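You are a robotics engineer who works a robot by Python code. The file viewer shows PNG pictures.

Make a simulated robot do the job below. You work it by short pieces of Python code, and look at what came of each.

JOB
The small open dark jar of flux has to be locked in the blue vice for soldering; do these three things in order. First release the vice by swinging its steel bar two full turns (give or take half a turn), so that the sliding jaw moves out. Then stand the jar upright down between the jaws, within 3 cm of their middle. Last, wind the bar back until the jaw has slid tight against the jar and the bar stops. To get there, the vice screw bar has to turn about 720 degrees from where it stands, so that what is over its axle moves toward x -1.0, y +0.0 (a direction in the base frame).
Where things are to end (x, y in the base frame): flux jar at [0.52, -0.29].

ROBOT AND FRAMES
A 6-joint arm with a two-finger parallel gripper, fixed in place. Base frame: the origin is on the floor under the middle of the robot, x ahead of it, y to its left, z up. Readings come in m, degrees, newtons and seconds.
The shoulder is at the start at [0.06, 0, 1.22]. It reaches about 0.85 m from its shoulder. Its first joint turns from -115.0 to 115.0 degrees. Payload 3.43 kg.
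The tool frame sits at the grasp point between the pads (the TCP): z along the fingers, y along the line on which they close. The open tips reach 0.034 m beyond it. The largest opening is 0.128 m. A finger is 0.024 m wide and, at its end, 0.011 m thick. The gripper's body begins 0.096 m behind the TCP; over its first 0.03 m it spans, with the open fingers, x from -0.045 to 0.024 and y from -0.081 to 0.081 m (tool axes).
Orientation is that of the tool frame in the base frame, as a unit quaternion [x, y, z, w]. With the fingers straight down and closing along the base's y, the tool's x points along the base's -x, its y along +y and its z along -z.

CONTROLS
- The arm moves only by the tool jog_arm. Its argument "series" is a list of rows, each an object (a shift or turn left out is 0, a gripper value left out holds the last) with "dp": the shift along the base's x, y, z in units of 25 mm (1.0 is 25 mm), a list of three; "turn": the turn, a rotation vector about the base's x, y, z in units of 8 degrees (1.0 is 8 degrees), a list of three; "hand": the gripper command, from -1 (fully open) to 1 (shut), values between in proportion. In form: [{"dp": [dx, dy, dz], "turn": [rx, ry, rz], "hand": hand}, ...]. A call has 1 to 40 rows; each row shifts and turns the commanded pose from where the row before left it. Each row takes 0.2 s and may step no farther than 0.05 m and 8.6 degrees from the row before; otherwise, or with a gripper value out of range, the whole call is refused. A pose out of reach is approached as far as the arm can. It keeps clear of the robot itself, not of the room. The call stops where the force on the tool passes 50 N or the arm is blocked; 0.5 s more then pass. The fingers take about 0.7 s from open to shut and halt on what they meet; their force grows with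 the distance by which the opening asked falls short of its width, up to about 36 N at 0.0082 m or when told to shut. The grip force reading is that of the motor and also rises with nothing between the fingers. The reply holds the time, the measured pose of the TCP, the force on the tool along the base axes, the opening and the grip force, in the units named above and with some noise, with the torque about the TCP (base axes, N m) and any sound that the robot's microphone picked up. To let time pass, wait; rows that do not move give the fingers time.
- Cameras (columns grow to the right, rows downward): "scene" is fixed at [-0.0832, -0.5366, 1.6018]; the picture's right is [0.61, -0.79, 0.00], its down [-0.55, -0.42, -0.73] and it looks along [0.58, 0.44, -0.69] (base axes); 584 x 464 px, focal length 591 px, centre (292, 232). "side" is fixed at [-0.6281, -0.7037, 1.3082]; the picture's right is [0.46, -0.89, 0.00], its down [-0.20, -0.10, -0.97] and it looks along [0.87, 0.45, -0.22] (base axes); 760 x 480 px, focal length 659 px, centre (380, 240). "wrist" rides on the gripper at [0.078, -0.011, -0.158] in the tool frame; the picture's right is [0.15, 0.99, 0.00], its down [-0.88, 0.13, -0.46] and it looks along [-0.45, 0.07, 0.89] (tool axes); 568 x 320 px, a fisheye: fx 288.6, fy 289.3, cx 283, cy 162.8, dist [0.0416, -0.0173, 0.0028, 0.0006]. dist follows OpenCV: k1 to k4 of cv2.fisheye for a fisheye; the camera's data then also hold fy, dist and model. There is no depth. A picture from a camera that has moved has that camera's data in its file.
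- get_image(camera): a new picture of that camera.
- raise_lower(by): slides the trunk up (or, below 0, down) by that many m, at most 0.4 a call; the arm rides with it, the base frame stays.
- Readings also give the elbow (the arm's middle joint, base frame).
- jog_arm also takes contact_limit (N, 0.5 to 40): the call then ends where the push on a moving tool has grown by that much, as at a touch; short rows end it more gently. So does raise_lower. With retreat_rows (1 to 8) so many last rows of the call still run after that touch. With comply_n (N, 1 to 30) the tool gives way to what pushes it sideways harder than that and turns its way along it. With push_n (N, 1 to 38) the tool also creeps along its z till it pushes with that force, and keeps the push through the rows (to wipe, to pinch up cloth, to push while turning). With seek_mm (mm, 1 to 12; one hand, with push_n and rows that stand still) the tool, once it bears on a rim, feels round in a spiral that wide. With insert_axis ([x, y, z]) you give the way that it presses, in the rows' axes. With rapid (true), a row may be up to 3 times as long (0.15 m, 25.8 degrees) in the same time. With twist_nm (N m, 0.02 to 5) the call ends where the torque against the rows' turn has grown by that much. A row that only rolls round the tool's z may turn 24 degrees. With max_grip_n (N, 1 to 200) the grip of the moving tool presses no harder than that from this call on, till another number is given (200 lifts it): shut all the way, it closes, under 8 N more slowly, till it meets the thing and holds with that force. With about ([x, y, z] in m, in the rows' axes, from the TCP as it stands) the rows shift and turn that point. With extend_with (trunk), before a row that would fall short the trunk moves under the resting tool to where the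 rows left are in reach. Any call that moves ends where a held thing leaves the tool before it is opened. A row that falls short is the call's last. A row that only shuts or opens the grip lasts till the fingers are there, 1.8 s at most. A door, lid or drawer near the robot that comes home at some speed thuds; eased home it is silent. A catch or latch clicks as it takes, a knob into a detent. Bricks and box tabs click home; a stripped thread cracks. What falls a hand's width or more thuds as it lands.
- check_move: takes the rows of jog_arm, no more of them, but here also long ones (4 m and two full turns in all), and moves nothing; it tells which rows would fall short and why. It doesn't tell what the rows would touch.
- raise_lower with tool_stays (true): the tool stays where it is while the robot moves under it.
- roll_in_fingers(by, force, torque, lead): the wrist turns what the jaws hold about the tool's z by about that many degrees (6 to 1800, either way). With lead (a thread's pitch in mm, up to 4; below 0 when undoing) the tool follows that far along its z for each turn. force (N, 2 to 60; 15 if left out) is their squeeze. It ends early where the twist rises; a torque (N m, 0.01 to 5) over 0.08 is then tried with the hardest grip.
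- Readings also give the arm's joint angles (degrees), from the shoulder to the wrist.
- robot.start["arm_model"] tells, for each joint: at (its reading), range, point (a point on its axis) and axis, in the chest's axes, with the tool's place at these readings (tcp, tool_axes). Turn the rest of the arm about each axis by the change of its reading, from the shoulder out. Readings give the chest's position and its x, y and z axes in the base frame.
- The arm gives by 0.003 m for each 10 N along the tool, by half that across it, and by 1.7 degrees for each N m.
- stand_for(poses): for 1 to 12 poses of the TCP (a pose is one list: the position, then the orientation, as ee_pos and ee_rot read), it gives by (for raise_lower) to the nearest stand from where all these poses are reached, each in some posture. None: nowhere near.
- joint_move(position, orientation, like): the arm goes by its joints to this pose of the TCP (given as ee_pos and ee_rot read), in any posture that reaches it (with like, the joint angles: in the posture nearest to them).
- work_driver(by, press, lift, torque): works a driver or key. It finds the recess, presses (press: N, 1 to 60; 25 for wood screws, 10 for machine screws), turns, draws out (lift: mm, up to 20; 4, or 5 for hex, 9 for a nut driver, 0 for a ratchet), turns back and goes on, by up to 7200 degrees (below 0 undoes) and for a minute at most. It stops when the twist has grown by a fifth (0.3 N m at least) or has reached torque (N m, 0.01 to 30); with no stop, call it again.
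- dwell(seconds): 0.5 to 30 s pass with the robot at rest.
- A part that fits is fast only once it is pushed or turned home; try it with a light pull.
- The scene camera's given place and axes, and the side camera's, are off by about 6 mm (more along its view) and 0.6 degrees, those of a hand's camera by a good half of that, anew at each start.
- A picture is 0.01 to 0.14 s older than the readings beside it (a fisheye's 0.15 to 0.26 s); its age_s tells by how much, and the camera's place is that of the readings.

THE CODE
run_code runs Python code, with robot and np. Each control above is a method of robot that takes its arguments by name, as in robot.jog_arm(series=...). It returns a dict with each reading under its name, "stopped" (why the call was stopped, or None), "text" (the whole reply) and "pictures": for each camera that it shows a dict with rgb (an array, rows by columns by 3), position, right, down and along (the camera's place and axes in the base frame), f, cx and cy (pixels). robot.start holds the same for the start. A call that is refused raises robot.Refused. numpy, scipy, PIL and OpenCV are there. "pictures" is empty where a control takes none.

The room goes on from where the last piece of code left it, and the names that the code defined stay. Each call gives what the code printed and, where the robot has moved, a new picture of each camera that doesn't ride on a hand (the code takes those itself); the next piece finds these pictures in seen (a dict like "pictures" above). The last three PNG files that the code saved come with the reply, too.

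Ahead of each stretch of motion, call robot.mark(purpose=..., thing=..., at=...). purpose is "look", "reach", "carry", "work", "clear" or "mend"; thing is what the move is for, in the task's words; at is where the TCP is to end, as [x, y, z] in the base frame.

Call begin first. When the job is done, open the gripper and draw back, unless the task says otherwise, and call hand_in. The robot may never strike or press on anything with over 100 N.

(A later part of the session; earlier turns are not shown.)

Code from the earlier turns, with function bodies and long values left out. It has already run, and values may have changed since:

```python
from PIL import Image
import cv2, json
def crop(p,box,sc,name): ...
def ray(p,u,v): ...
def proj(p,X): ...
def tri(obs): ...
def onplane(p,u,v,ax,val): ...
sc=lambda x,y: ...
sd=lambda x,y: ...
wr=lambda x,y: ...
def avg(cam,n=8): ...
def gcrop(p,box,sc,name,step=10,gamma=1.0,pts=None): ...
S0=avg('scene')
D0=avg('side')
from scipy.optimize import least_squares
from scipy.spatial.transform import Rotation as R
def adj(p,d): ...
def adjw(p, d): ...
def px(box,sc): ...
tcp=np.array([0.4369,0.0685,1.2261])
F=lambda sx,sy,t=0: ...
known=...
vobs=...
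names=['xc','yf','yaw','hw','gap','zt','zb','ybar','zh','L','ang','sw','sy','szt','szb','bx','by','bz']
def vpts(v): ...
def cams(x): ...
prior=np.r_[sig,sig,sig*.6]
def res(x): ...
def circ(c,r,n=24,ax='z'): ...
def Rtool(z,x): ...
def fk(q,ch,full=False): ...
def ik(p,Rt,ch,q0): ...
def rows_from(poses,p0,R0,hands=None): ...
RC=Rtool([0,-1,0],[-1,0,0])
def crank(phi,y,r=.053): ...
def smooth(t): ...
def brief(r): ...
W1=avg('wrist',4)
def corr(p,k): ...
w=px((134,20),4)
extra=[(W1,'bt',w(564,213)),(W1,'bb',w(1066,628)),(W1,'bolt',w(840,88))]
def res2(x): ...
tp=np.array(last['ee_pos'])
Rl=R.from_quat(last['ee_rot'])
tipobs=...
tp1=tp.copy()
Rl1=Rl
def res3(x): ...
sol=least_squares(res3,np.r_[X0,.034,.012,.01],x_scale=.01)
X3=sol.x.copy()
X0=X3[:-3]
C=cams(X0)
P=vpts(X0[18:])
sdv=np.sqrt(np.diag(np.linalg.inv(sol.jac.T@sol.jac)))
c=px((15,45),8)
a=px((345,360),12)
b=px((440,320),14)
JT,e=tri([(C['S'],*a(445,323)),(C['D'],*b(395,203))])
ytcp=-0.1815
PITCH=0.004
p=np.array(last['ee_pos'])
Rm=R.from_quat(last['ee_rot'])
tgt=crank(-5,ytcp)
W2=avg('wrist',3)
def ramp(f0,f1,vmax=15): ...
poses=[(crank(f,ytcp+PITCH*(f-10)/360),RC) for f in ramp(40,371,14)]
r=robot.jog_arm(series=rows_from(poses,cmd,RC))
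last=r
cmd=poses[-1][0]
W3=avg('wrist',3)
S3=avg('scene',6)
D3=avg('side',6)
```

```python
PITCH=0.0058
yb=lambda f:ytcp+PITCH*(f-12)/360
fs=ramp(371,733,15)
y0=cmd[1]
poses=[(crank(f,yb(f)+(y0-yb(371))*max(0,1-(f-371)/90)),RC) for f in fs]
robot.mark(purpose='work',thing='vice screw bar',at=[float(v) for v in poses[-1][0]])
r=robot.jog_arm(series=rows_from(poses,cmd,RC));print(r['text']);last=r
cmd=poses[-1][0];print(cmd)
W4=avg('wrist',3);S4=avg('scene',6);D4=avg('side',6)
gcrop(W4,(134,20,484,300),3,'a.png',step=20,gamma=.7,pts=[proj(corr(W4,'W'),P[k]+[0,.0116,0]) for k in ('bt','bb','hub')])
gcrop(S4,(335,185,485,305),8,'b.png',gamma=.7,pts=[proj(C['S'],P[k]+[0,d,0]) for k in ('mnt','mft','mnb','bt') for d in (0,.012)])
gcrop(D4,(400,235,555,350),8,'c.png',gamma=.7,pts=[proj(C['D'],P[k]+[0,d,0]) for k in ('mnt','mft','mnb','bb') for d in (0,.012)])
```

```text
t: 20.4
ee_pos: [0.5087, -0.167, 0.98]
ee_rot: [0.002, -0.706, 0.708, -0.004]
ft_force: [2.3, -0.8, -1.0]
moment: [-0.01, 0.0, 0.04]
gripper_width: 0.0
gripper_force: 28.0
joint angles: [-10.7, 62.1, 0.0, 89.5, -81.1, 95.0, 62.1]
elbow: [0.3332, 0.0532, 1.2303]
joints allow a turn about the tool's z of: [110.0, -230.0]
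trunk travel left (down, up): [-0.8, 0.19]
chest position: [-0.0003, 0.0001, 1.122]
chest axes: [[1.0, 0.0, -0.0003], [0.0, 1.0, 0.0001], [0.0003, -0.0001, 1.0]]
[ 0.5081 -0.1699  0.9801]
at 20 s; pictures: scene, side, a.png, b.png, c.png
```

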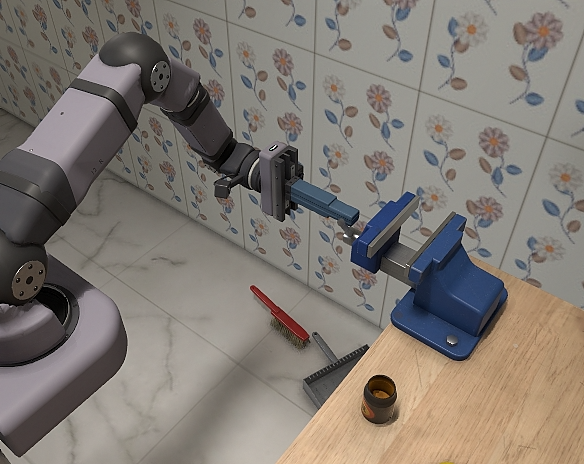

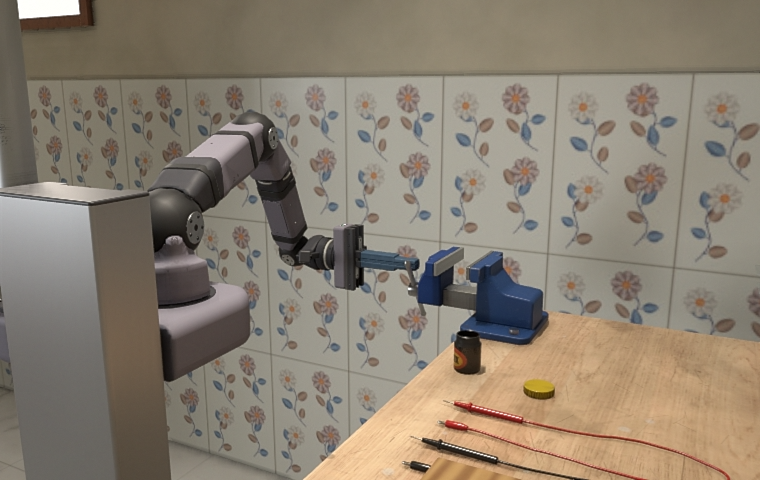

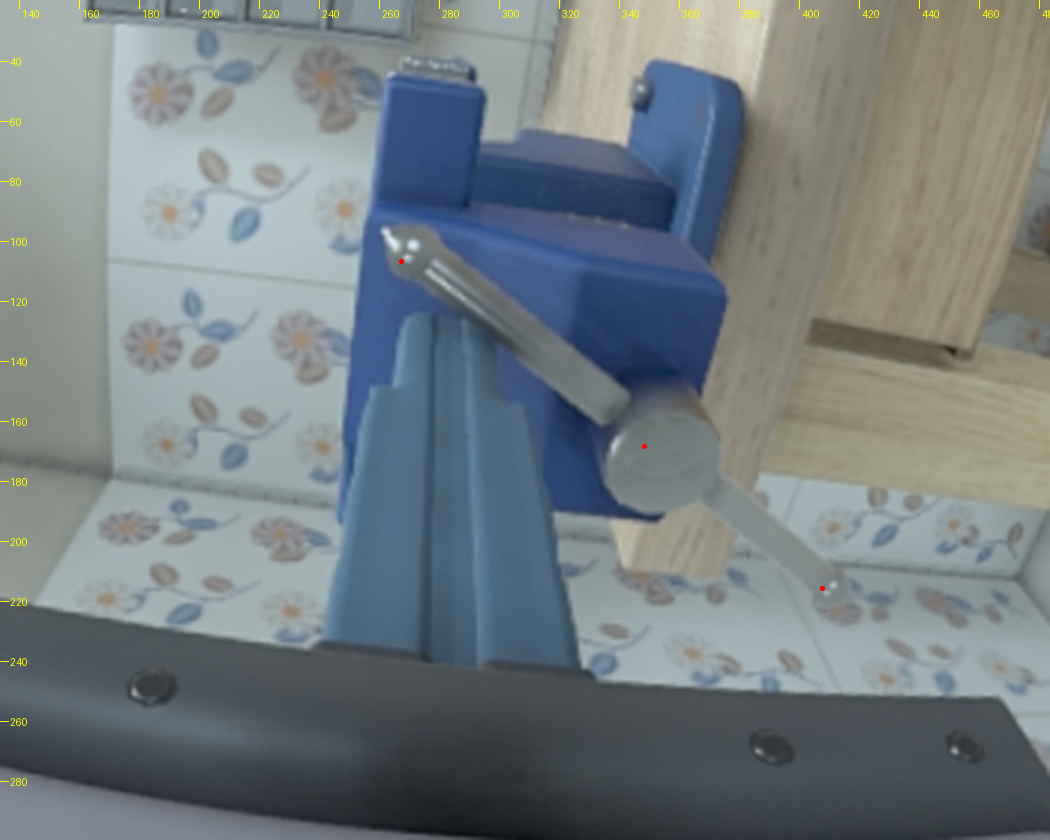

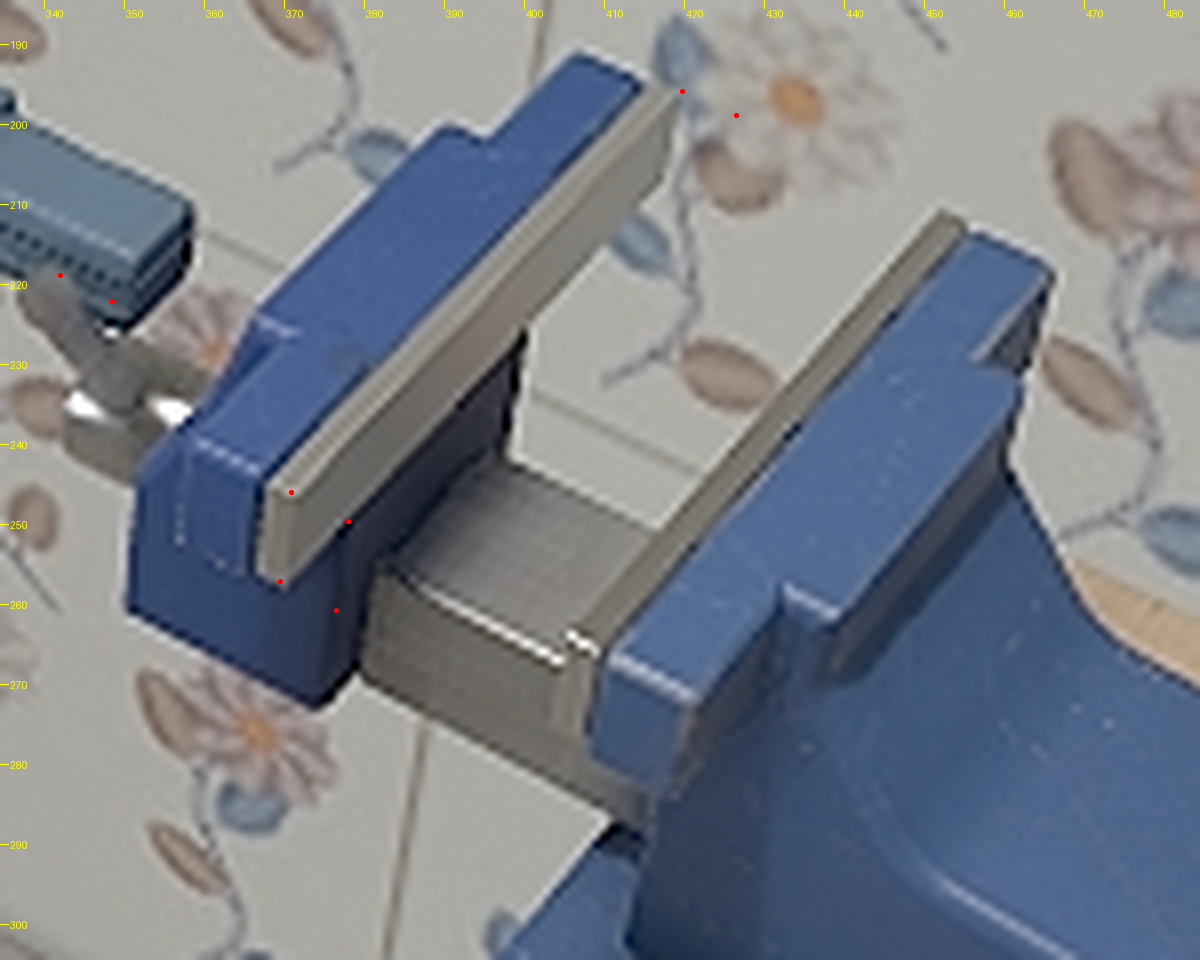

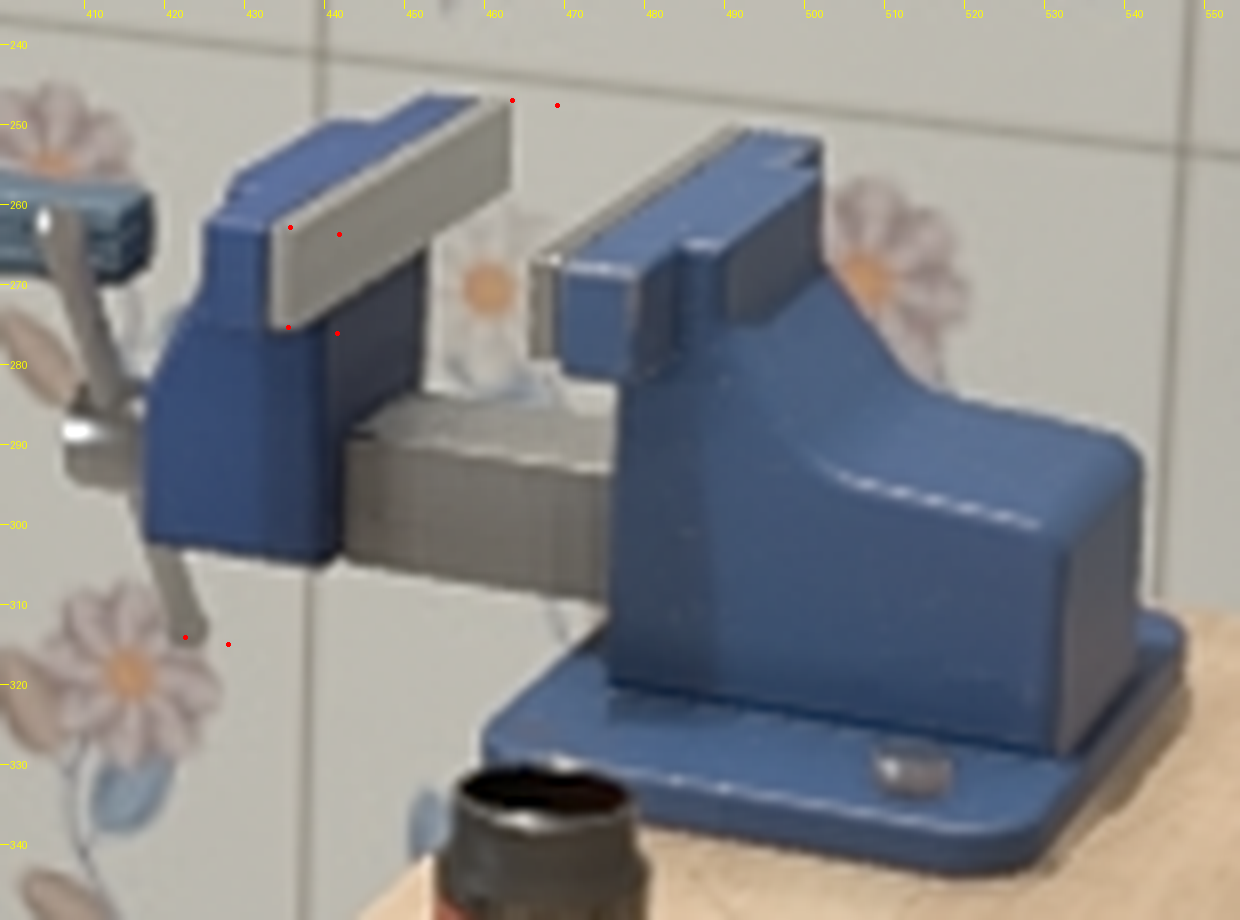

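```python
def rect(p,cam,org,e1,e2,n1,n2):
    U=np.zeros((n2,n1),np.float32);V=U.copy()
    for j in range(n2):
        for i in range(n1):
            U[j,i],V[j,i]=proj(cam,org+e1*i/n1+e2*j/n2)
    g=np.asarray(p['rgb'],np.float32).mean(2)
    return cv2.remap(g,U,V,cv2.INTER_CUBIC)
S4=avg('scene',16);D4=avg('side',16)
rowsI=[]
for Sx,Dx in ((S0,D0),(S3,D3),(S4,D4)):
    ims=[rect(Sx,C['S'],np.array([.4975,-.255,.9421]),np.array([0,-.07,0]),np.array([0,0,-.03]),140,60),
         rect(Sx,C['S'],np.array([.5415,-.255,.9421]),np.array([0,-.07,0]),np.array([-.044,0,0]),140,60),
         rect(Dx,C['D'],np.array([.4975,-.255,.9421]),np.array([0,-.07,0]),np.array([0,0,-.03]),140,60)]
    out=[]
    for im in ims:
        m=np.median(im[15:45,45:80]);out.append(np.clip(128+(im-m)*9,0,255))
    rowsI.append(np.hstack(out))
Image.fromarray(np.vstack(rowsI).astype(np.uint8)).resize((1260,540),Image.BICUBIC).save('a.png')
```

```text
at 20 s; pictures: a.png
```

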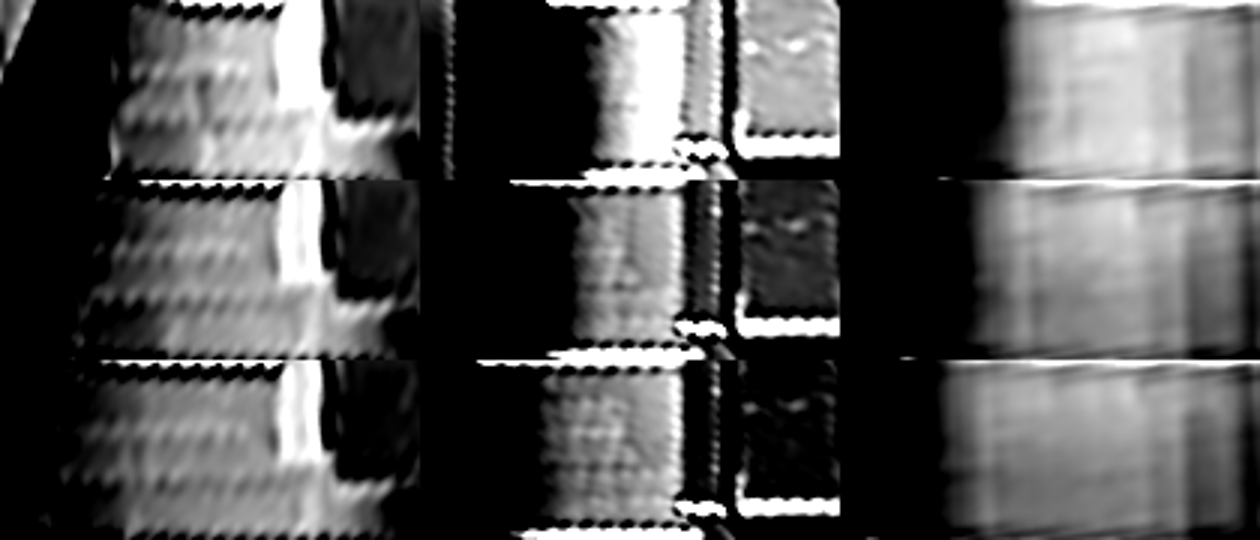

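```python
def bez(c,t):
    c=[np.array(v,float) for v in c]
    while len(c)>1: c=[(1-t)*u+t*v for u,v in zip(c[:-1],c[1:])]
    return c[0]
RJ=Rtool([0,0,-1],[0,1,0])
p=np.array(last['ee_pos']);Rm=R.from_quat(last['ee_rot'])
out=[p+[.001,.005,.0005],p+[.002,.016,.002],p+[.002,.032,.008]]
preJ=np.array([JT[0],JT[1],1.0])
ctrl=[out[-1],[.505,-.08,1.08],[.30,-.36,1.17],preJ]
N=20;rv=(RJ*RC.inv()).as_rotvec()
poses=[(q,RC) for q in out];hands=[None]*3
for i in range(1,N+1):
    u=i/N;t=1-(1-u)**1.5;tr=smooth(min(1,u/.97))*.6+.4*u
    poses.append((bez(ctrl,t),R.from_rotvec(rv*tr)*RC));hands.append(1-1.17*min(1,max(0,(i-4)/8)))
rows=rows_from(poses,p,Rm,hands)
print(max(np.linalg.norm(x['dp'])*.025 for x in rows),max(np.linalg.norm(x['turn'])*8 for x in rows))
def boxd(X,lo,hi): return np.linalg.norm(np.maximum(0,np.maximum(np.array(lo)-X,X-np.array(hi))))
def clear(q,Rq,w=.05):
    pts=[q+Rq.apply([sx*.012,sy*w,z]) for sx in(-1,1) for sy in(-1,0,1) for z in (.034,0,-.05)]+[q+Rq.apply([x,y,z]) for x in(-.045,.1) for y in (-.081,.081) for z in(-.096,-.17)]
    return min(min(boxd(X,[.447,-.44,.88],[.591,-.212,1.007]),boxd(X,[.44,-.2,.85],[.6,-.18,1.005])) for X in pts)
print([round(clear(q,Rq,.011 if i<7 else .05),3) for i,(q,Rq) in enumerate(poses)])
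ck=robot.check_move(series=rows);print(ck['text'])
```

```text
0.03084791025128778 7.95971306261936
[np.float64(0.0), np.float64(0.0), np.float64(0.011), np.float64(0.018), np.float64(0.018), np.float64(0.025), np.float64(0.036), np.float64(0.009), np.float64(0.022), np.float64(0.033), np.float64(0.045), np.float64(0.057), np.float64(0.067), np.float64(0.076), np.float64(0.082), np.float64(0.087), np.float64(0.091), np.float64(0.094), np.float64(0.095), np.float64(0.096), np.float64(0.096), np.float64(0.097), np.float64(0.097)]
every row is in reach
at 20 s; pictures: scene, side
```

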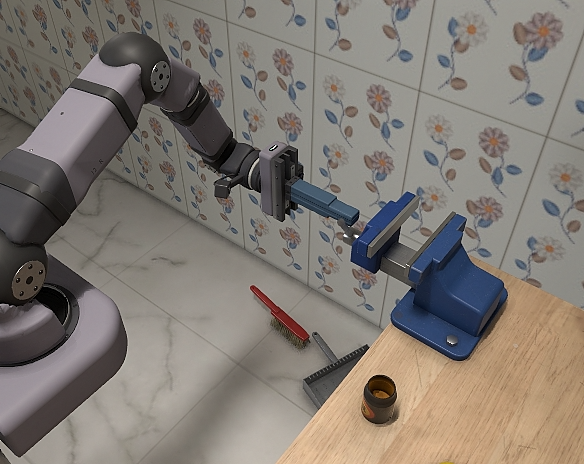

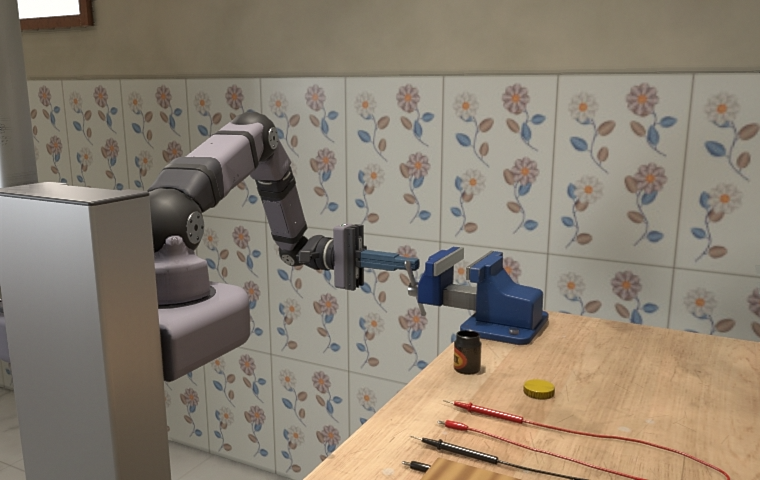

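```python
hands=[None]*3+[1-1.17*min(1,max(0,(i-7)/7)) for i in range(1,N+1)]
rows=rows_from(poses,p,Rm,hands)
robot.mark(purpose='reach',thing='flux jar',at=[float(JT[0]),float(JT[1]),0.93])
r=robot.jog_arm(series=rows);print(r['text']);last=r;cmd=preJ
W5=avg('wrist',4);S5=avg('scene',4);D5=avg('side',4)
cw=corr(W5,'W')
gcrop(W5,(134,0,434,260),4,'a.png',step=20,gamma=.7,pts=[proj(cw,X) for X in circ(JT,.0178)+circ(JT-[0,0,.0575],.021)])
gcrop(W5,(0,0,568,320),2,'b.png',step=0,gamma=.7,pts=[proj(cw,P[k]) for k in P])
```

```text
t: 25.4
ee_pos: [0.3001, -0.381, 1.0001]
ee_rot: [0.706, 0.708, 0.003, -0.001]
ft_force: [-0.2, 0.2, 0.4]
moment: [0.02, -0.02, 0.03]
gripper_width: 0.0743
gripper_force: 0.0
joint angles: [58.1, 27.9, 0.0, 91.1, 0.3, 61.3, 31.6]
elbow: [0.1502, -0.1447, 1.3668]
joints allow a turn about the tool's z of: [140.0, -200.0]
trunk travel left (down, up): [-0.8, 0.19]
chest position: [-0.0007, 0.0003, 1.1219]
chest axes: [[1.0, 0.0, 0.0001], [0.0, 1.0, -0.0001], [-0.0001, 0.0001, 1.0]]
at 25 s; pictures: scene, side, a.png, b.png
```

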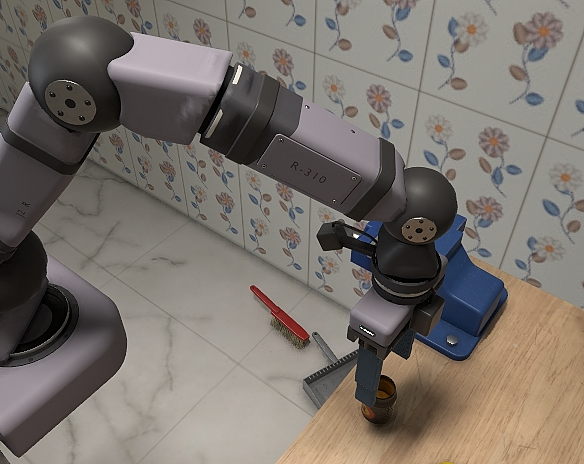

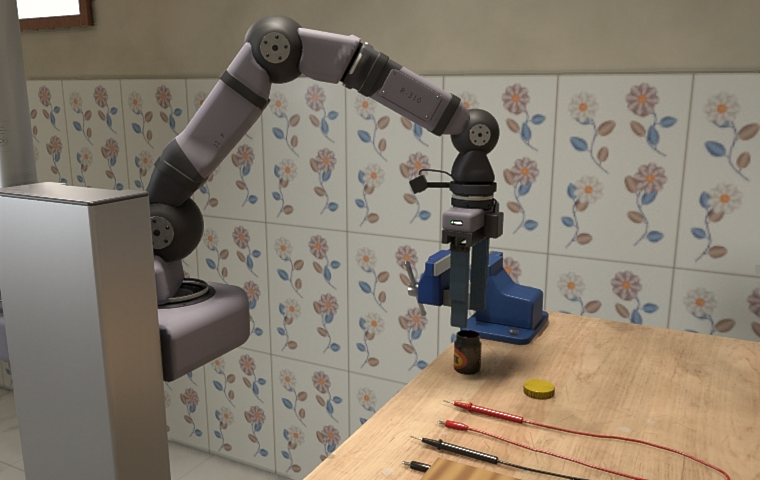

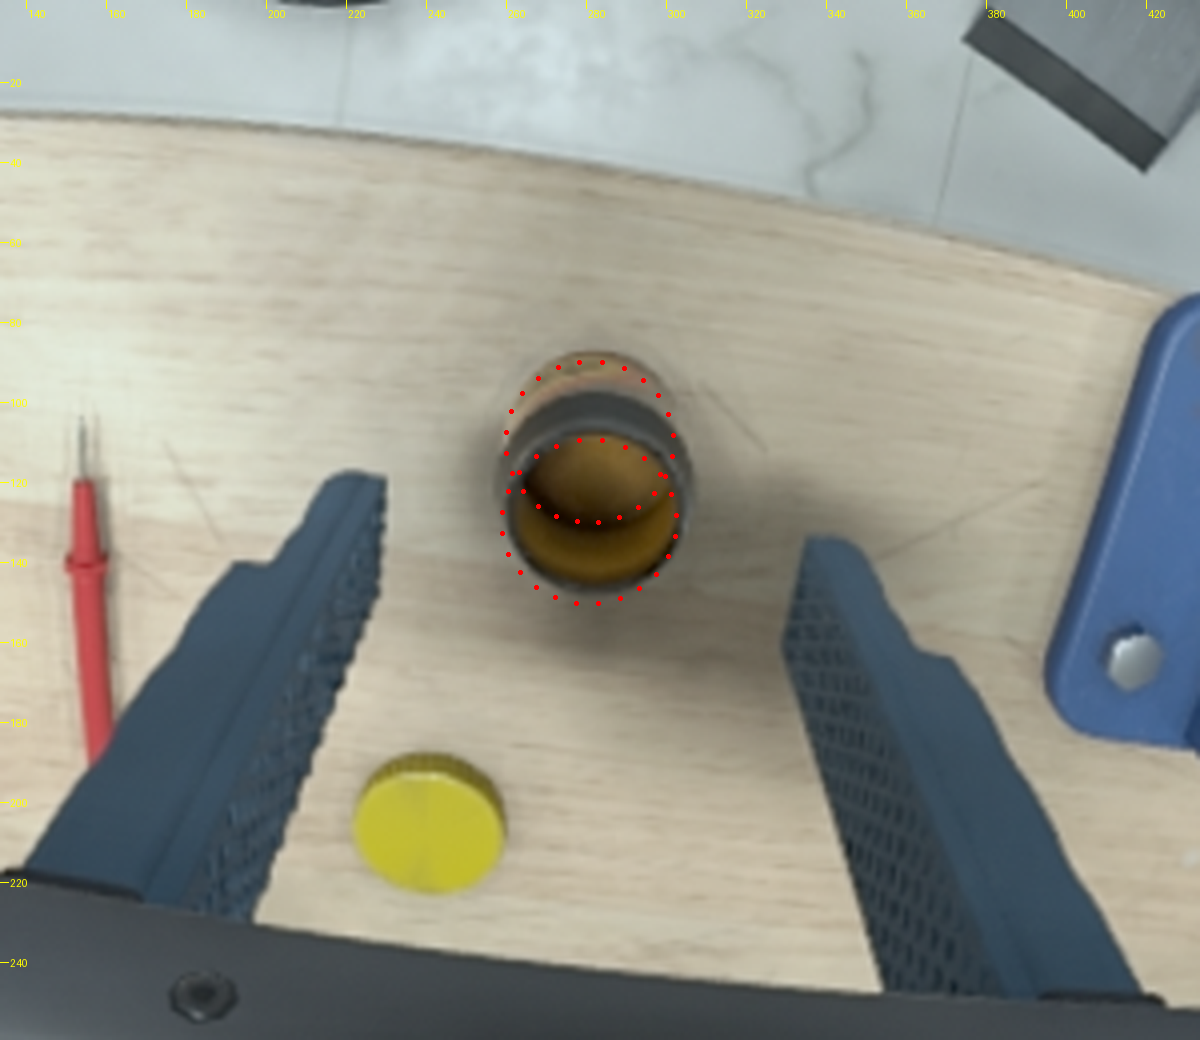

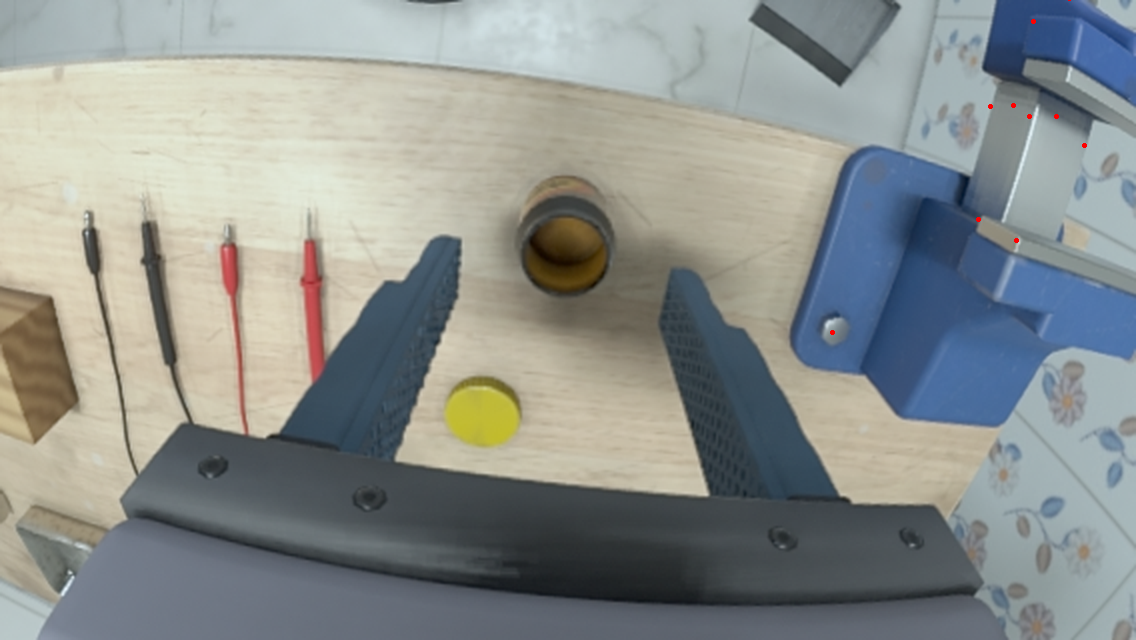

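```python
w=px((134,0),4)
Jw=onplane(cw,*w(596,508),2,.94);print(Jw,tri([(cw,*w(596,508)),(C['S'],*a(445,323)),(C['D'],*b(395,203))]))
G=np.array([.3008,-.3795,.930])
p=np.array(last['ee_pos']);Rm=R.from_quat(last['ee_rot'])
poses=[(p+(G-p)*smooth(i/6),RJ) for i in range(1,7)]
robot.mark(purpose='reach',thing='flux jar',at=[float(v) for v in G])
rows=rows_from(poses,p,Rm)+[{'hand':1.0}]
r=robot.jog_arm(series=rows,max_grip_n=18);print(r['text']);last=r
W6=avg('wrist',3);D6=avg('side',4)
gcrop(W6,(134,40,434,300),3,'a.png',step=20,gamma=.7)
gcrop(D6,(420,280,520,390),8,'b.png',gamma=.7)
```

```text
[ 0.3007 -0.3778  0.94  ] (array([ 0.3012, -0.3801,  0.9383]), [1.7, 1.0, 1.2])
t: 28.4
ee_pos: [0.2994, -0.3813, 0.9279]
ee_rot: [0.706, 0.708, -0.002, -0.002]
ft_force: [0.5, -0.6, 0.5]
moment: [-0.02, -0.04, 0.02]
gripper_width: 0.0426
gripper_force: 10.8
joint angles: [57.8, 34.2, 0.0, 95.7, -0.3, 50.2, 32.2]
elbow: [0.1665, -0.1654, 1.3491]
joints allow a turn about the tool's z of: [140.0, -200.0]
trunk travel left (down, up): [-0.8, 0.19]
chest position: [-0.0006, 0.0002, 1.1219]
chest axes: [[1.0, 0.0, 0.0], [0.0, 1.0, 0.0], [0.0, 0.0, 1.0]]
at 28 s; pictures: scene, side, a.png, b.png
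```

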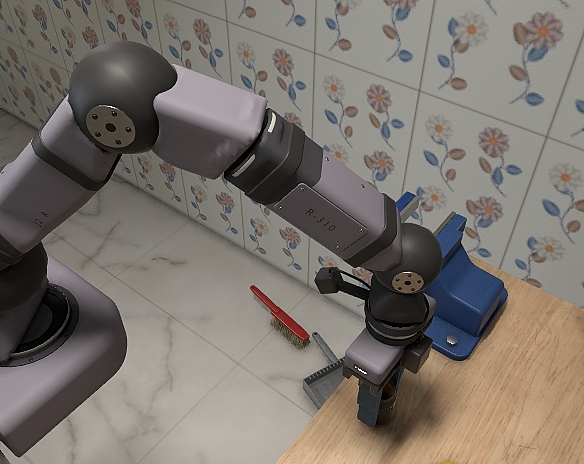

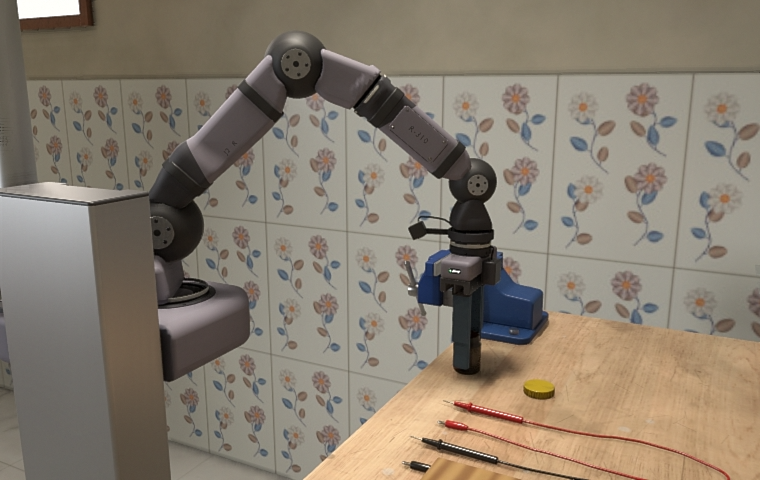

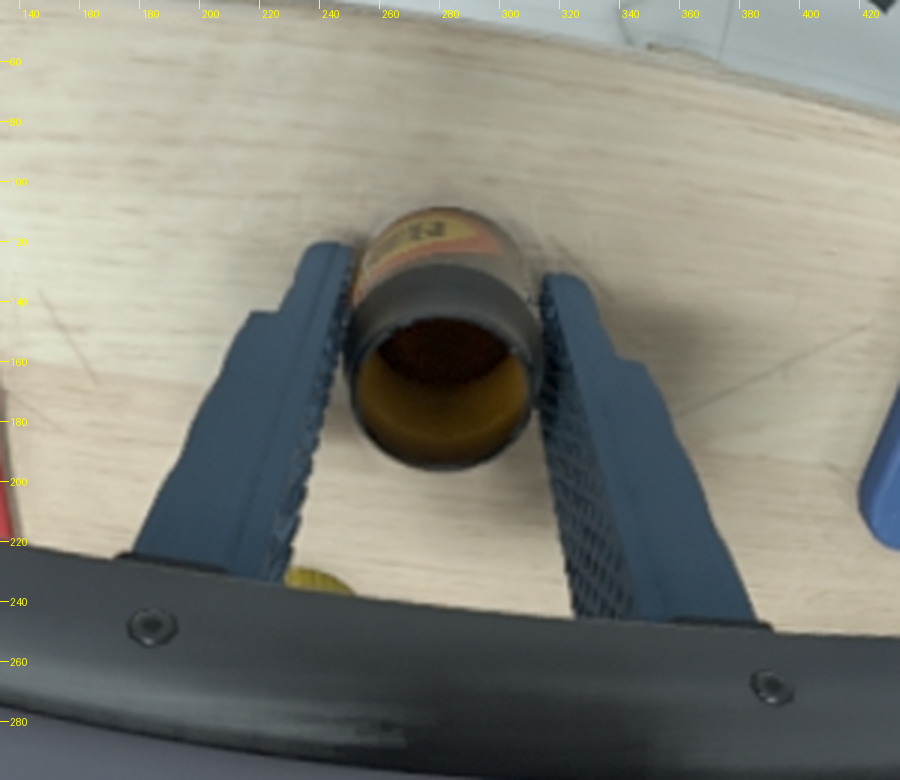

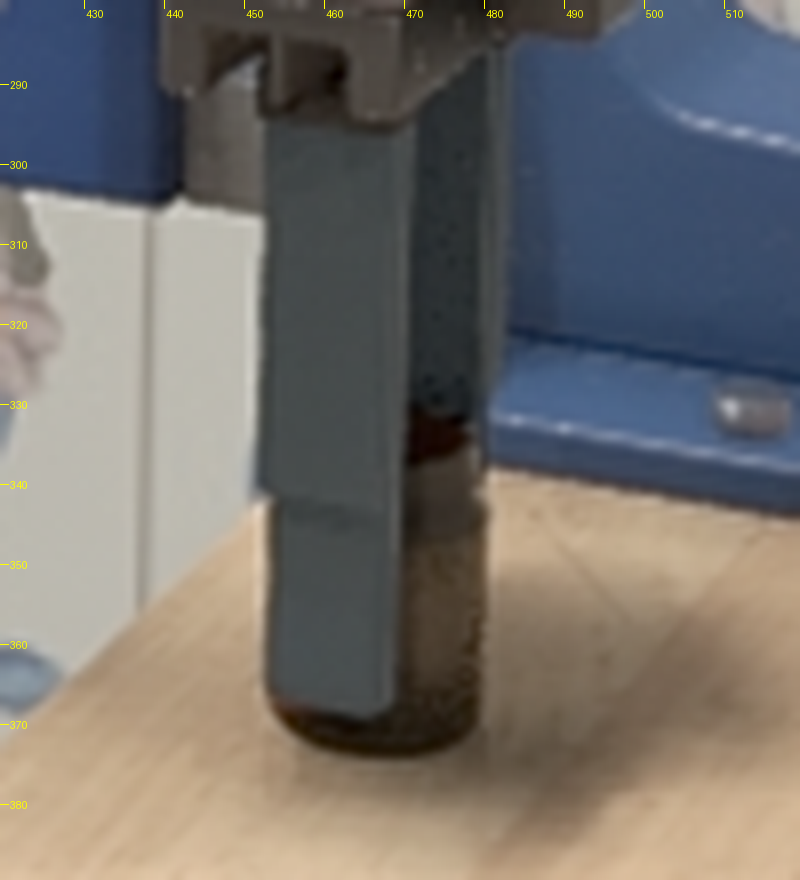

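```python
w=px((134,40),3);cw=corr(W6,'W')
p=np.array(last['ee_pos']);Rm=R.from_quat(last['ee_rot'])
Jw=onplane(cw,*w(441,392),2,.939);print('rim',Jw,'offset',Jw-p)
off=Jw-p
over=np.array([.5193,-.2935-off[1],1.072])
ctrl=[p,p+[0,0,.11],[.35,-.345,1.115],[.49,-.297,1.115],over]
N=16
poses=[(bez(ctrl,smooth(i/N)),RJ) for i in range(1,N+1)]
print([round(float(min(boxd(X,[.447,-.44,.88],[.591,-.212,1.007]) for X in circ(q-[0,0,.046],.032))),3) for q,_ in poses])
rows=rows_from(poses,p,Rm)
print(max(np.linalg.norm(x['dp'])*.025 for x in rows),robot.check_move(series=rows)['text'])
robot.mark(purpose='carry',thing='flux jar',at=[.5193,float(over[1]),.988])
r=robot.jog_arm(series=rows);print(r['text']);last=r
W7=avg('wrist',4);D7=avg('side',4);S7=avg('scene',4);cw=corr(W7,'W')
PV=[P[k]+([0,.012,0] if k[0]=='m' else [0,0,0]) for k in ('fnt','fft','fnb','ffb','mnt','mft')]+[np.array([x,y,.9421]) for x in (.4973,.5417) for y in (-.27,-.29,-.31)]
gcrop(W7,(134,20,434,260),4,'a.png',step=20,gamma=.7,pts=[proj(cw,X) for X in PV])
gcrop(D7,(400,170,540,320),7,'b.png',gamma=.7)
```

```text
rim [ 0.2988 -0.38    0.939 ] offset [-0.0006  0.0013  0.0111]
[0.116, 0.115, 0.113, 0.108, 0.098, 0.083, 0.063, 0.045, 0.04, 0.044, 0.044, 0.039, 0.033, 0.026, 0.021, 0.019]
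0.033462796191213846 every row is in reach
t: 31.9
ee_pos: [0.5206, -0.2934, 1.0755]
ee_rot: [0.706, 0.708, 0.002, -0.001]
ft_force: [-0.1, 0.0, -1.7]
moment: [0.0, 0.01, 0.01]
gripper_width: 0.0421
gripper_force: 17.6
joint angles: [32.8, 47.5, 0.0, 43.5, 0.2, 89.0, 57.1]
elbow: [0.2622, -0.1316, 1.2961]
joints allow a turn about the tool's z of: [110.0, -230.0]
trunk travel left (down, up): [-0.8, 0.19]
chest position: [-0.0005, 0.0002, 1.1219]
chest axes: [[1.0, 0.0, -0.0001], [0.0, 1.0, 0.0], [0.0001, 0.0, 1.0]]
at 32 s; pictures: scene, side, a.png, b.png
```

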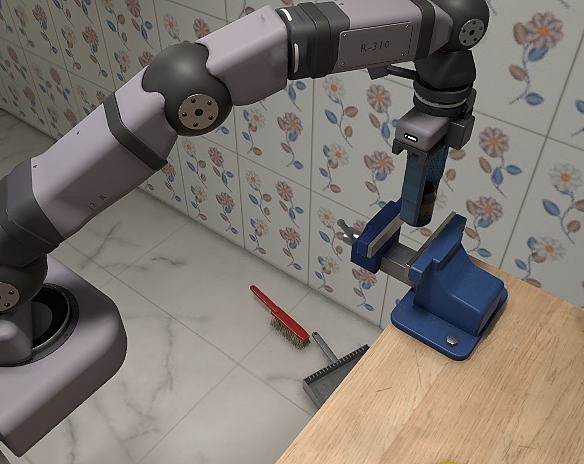

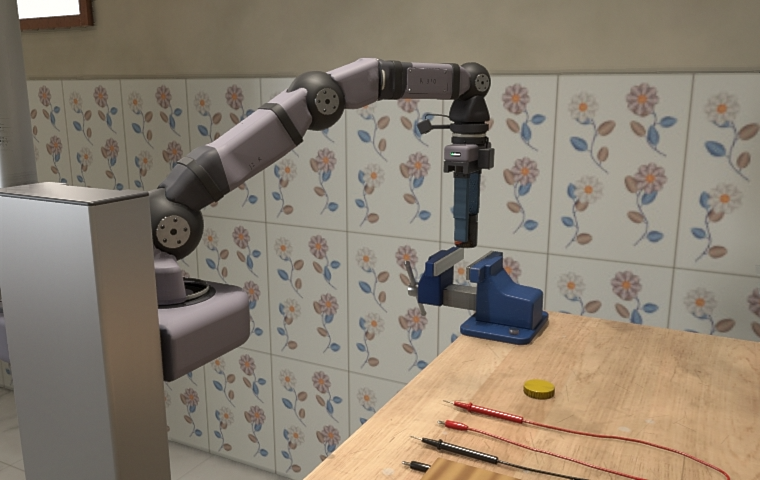

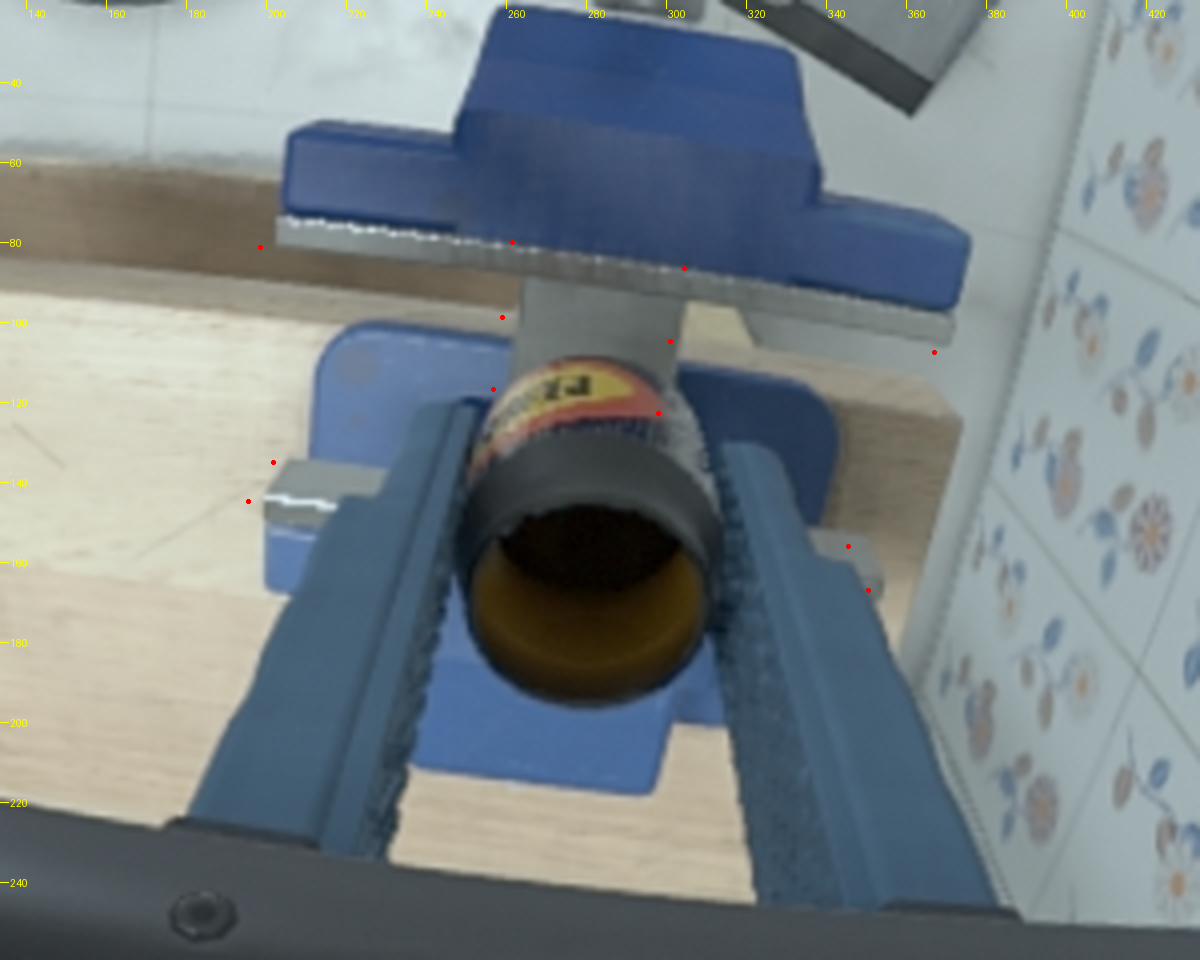

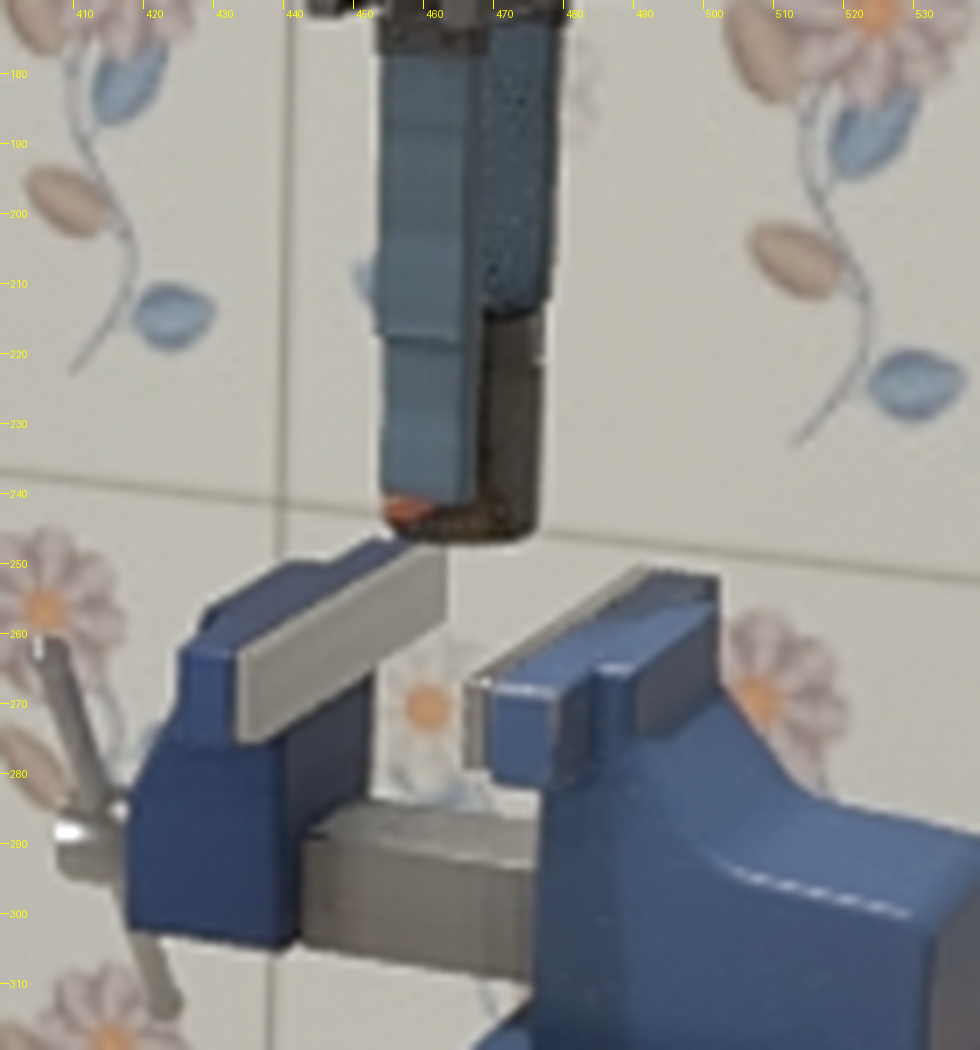

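```python
w=px((134,20),4)
for n,uv,z in (('mnt',(276,245),1.0059),('mft',(950,346),1.0059),('fnt',(264,497),1.0059),('fnb',(290,459),.9826),('ffb',(868,536),.9826),('s1',(522,282),.942),('s2',(511,358),.942),('s3',(686,300),.942),('s4',(677,368),.942)):
    print(n,onplane(cw,*w(*uv),2,z))
print('rim',onplane(cw,*w(588,604),2,last['ee_pos'][2]+.011),last['ee_pos'],W7['position'])
r=robot.get_image(camera='wrist');print(r['pictures']['wrist']['position'])
for cam,im in (('D',D7),('S',S7)):
    q=np.array([proj(C[cam],X) for X in circ(np.array(last['ee_pos'])+[0,.001,-.046],.021,60)]);print(cam,q.min(0),q.max(0))
gcrop(S7,(380,160,480,280),8,'b.png',gamma=.6)
```

```text
mnt [ 0.4519 -0.2638  1.0059]
mft [ 0.5932 -0.264   1.0059]
fnt [ 0.4519 -0.3202  1.0059]
fnb [ 0.4522 -0.3202  0.9826]
ffb [ 0.5939 -0.3197  0.9826]
s1 [ 0.501  -0.2799  0.942 ]
s2 [ 0.5008 -0.3006  0.942 ]
s3 [ 0.5436 -0.2783  0.942 ]
s4 [ 0.5445 -0.2969  0.942 ]
rim [ 0.5206 -0.2927  1.0865] [0.5206, -0.2934, 1.0755] [ 0.51   -0.2167  1.2339]
[ 0.51   -0.2167  1.2339]
D [453.1159 241.5079] [475.5487 246.5418]
S [400.4466 205.767 ] [429.4841 225.0987]
at 32 s; pictures: b.png
```

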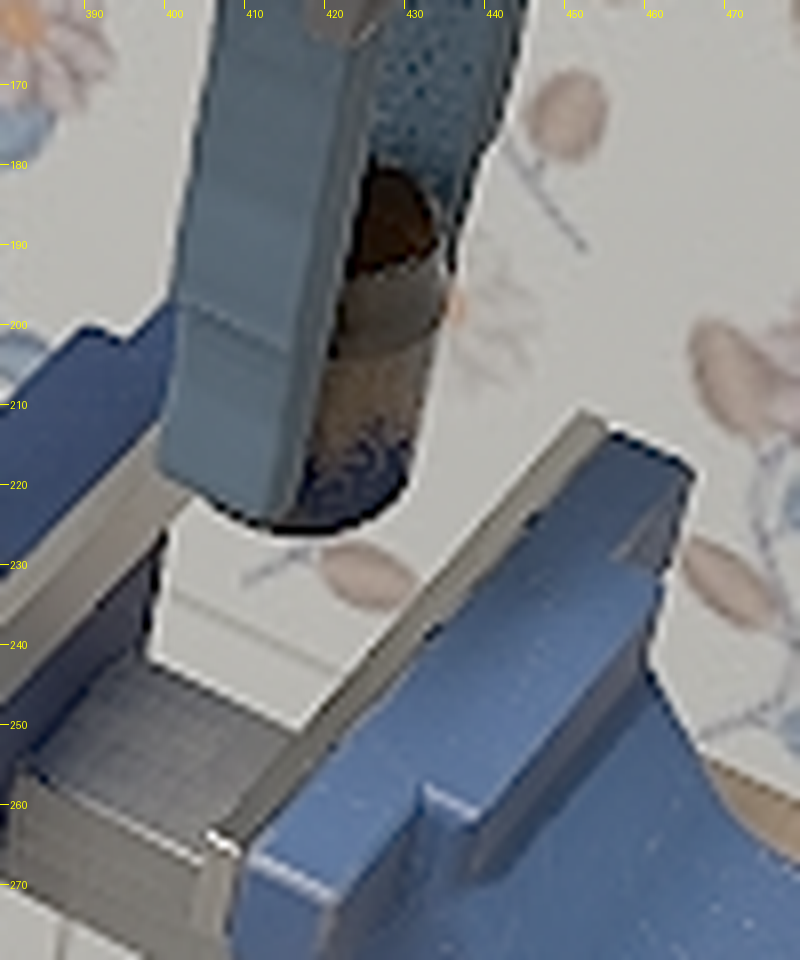

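```python
p=np.array(last['ee_pos']);Rm=R.from_quat(last['ee_rot'])
low=np.array([.5216,-.2930,.998])
poses=[(p+(low-p)*smooth(i/7),RJ) for i in range(1,8)]
robot.mark(purpose='carry',thing='flux jar',at=[.5216,-.293,.988])
r=robot.jog_arm(series=rows_from(poses,p,Rm));brief(r);last=r
if r['stopped'] is None and abs(r['ft_force'][2]+1.2)<3:
    r=robot.jog_arm(series=[{'dp':[0,0,-.08]}]*9,contact_limit=3);print(r['text']);last=r
W8=avg('wrist',4);D8=avg('side',4);S8=avg('scene',4)
gcrop(W8,(114,20,454,280),3,'a.png',step=20,gamma=.7)
gcrop(D8,(400,220,540,330),8,'b.png',gamma=.7)
gcrop(S8,(335,185,485,305),7,'c.png',gamma=.7)
```

```text
{'stopped': None, 't': 33.8, 'ee_pos': [0.5212, -0.2925, 0.9964], 'ee_rot': [0.709, 0.705, -0.003, 0.001], 'ft_force': [0.2, 0.1, -0.5], 'moment': [0.02, 0.0, -0.01], 'gripper_width': 0.0421, 'gripper_force': 17.3, 'joint angles': [32.3, 48.2, 0.0, 57.1, -0.2, 74.6, 57.9], 'chest position': [-0.0005, 0.0001, 1.1219]}
t: 35.2
ee_pos: [0.5211, -0.2933, 0.9903]
ee_rot: [0.709, 0.705, -0.003, 0.001]
ft_force: [-0.9, -0.1, 0.2]
moment: [0.05, 0.04, 0.0]
gripper_width: 0.0421
gripper_force: 17.8
joint angles: [32.4, 48.2, 0.0, 58.2, -0.2, 73.6, 57.9]
elbow: [0.2657, -0.1318, 1.2922]
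joints allow a turn about the tool's z of: [110.0, -230.0]
trunk travel left (down, up): [-0.801, 0.189]
chest position: [-0.0007, 0.0003, 1.1219]
chest axes: [[1.0, 0.0, 0.0001], [0.0, 1.0, -0.0001], [-0.0001, 0.0001, 1.0]]
stopped in row 5: the force on the tool changed by as much as was asked; the commanded pose now lies on the row's line, as far along as the tool got
at 35 s; pictures: scene, side, a.png, b.png, c.png
```

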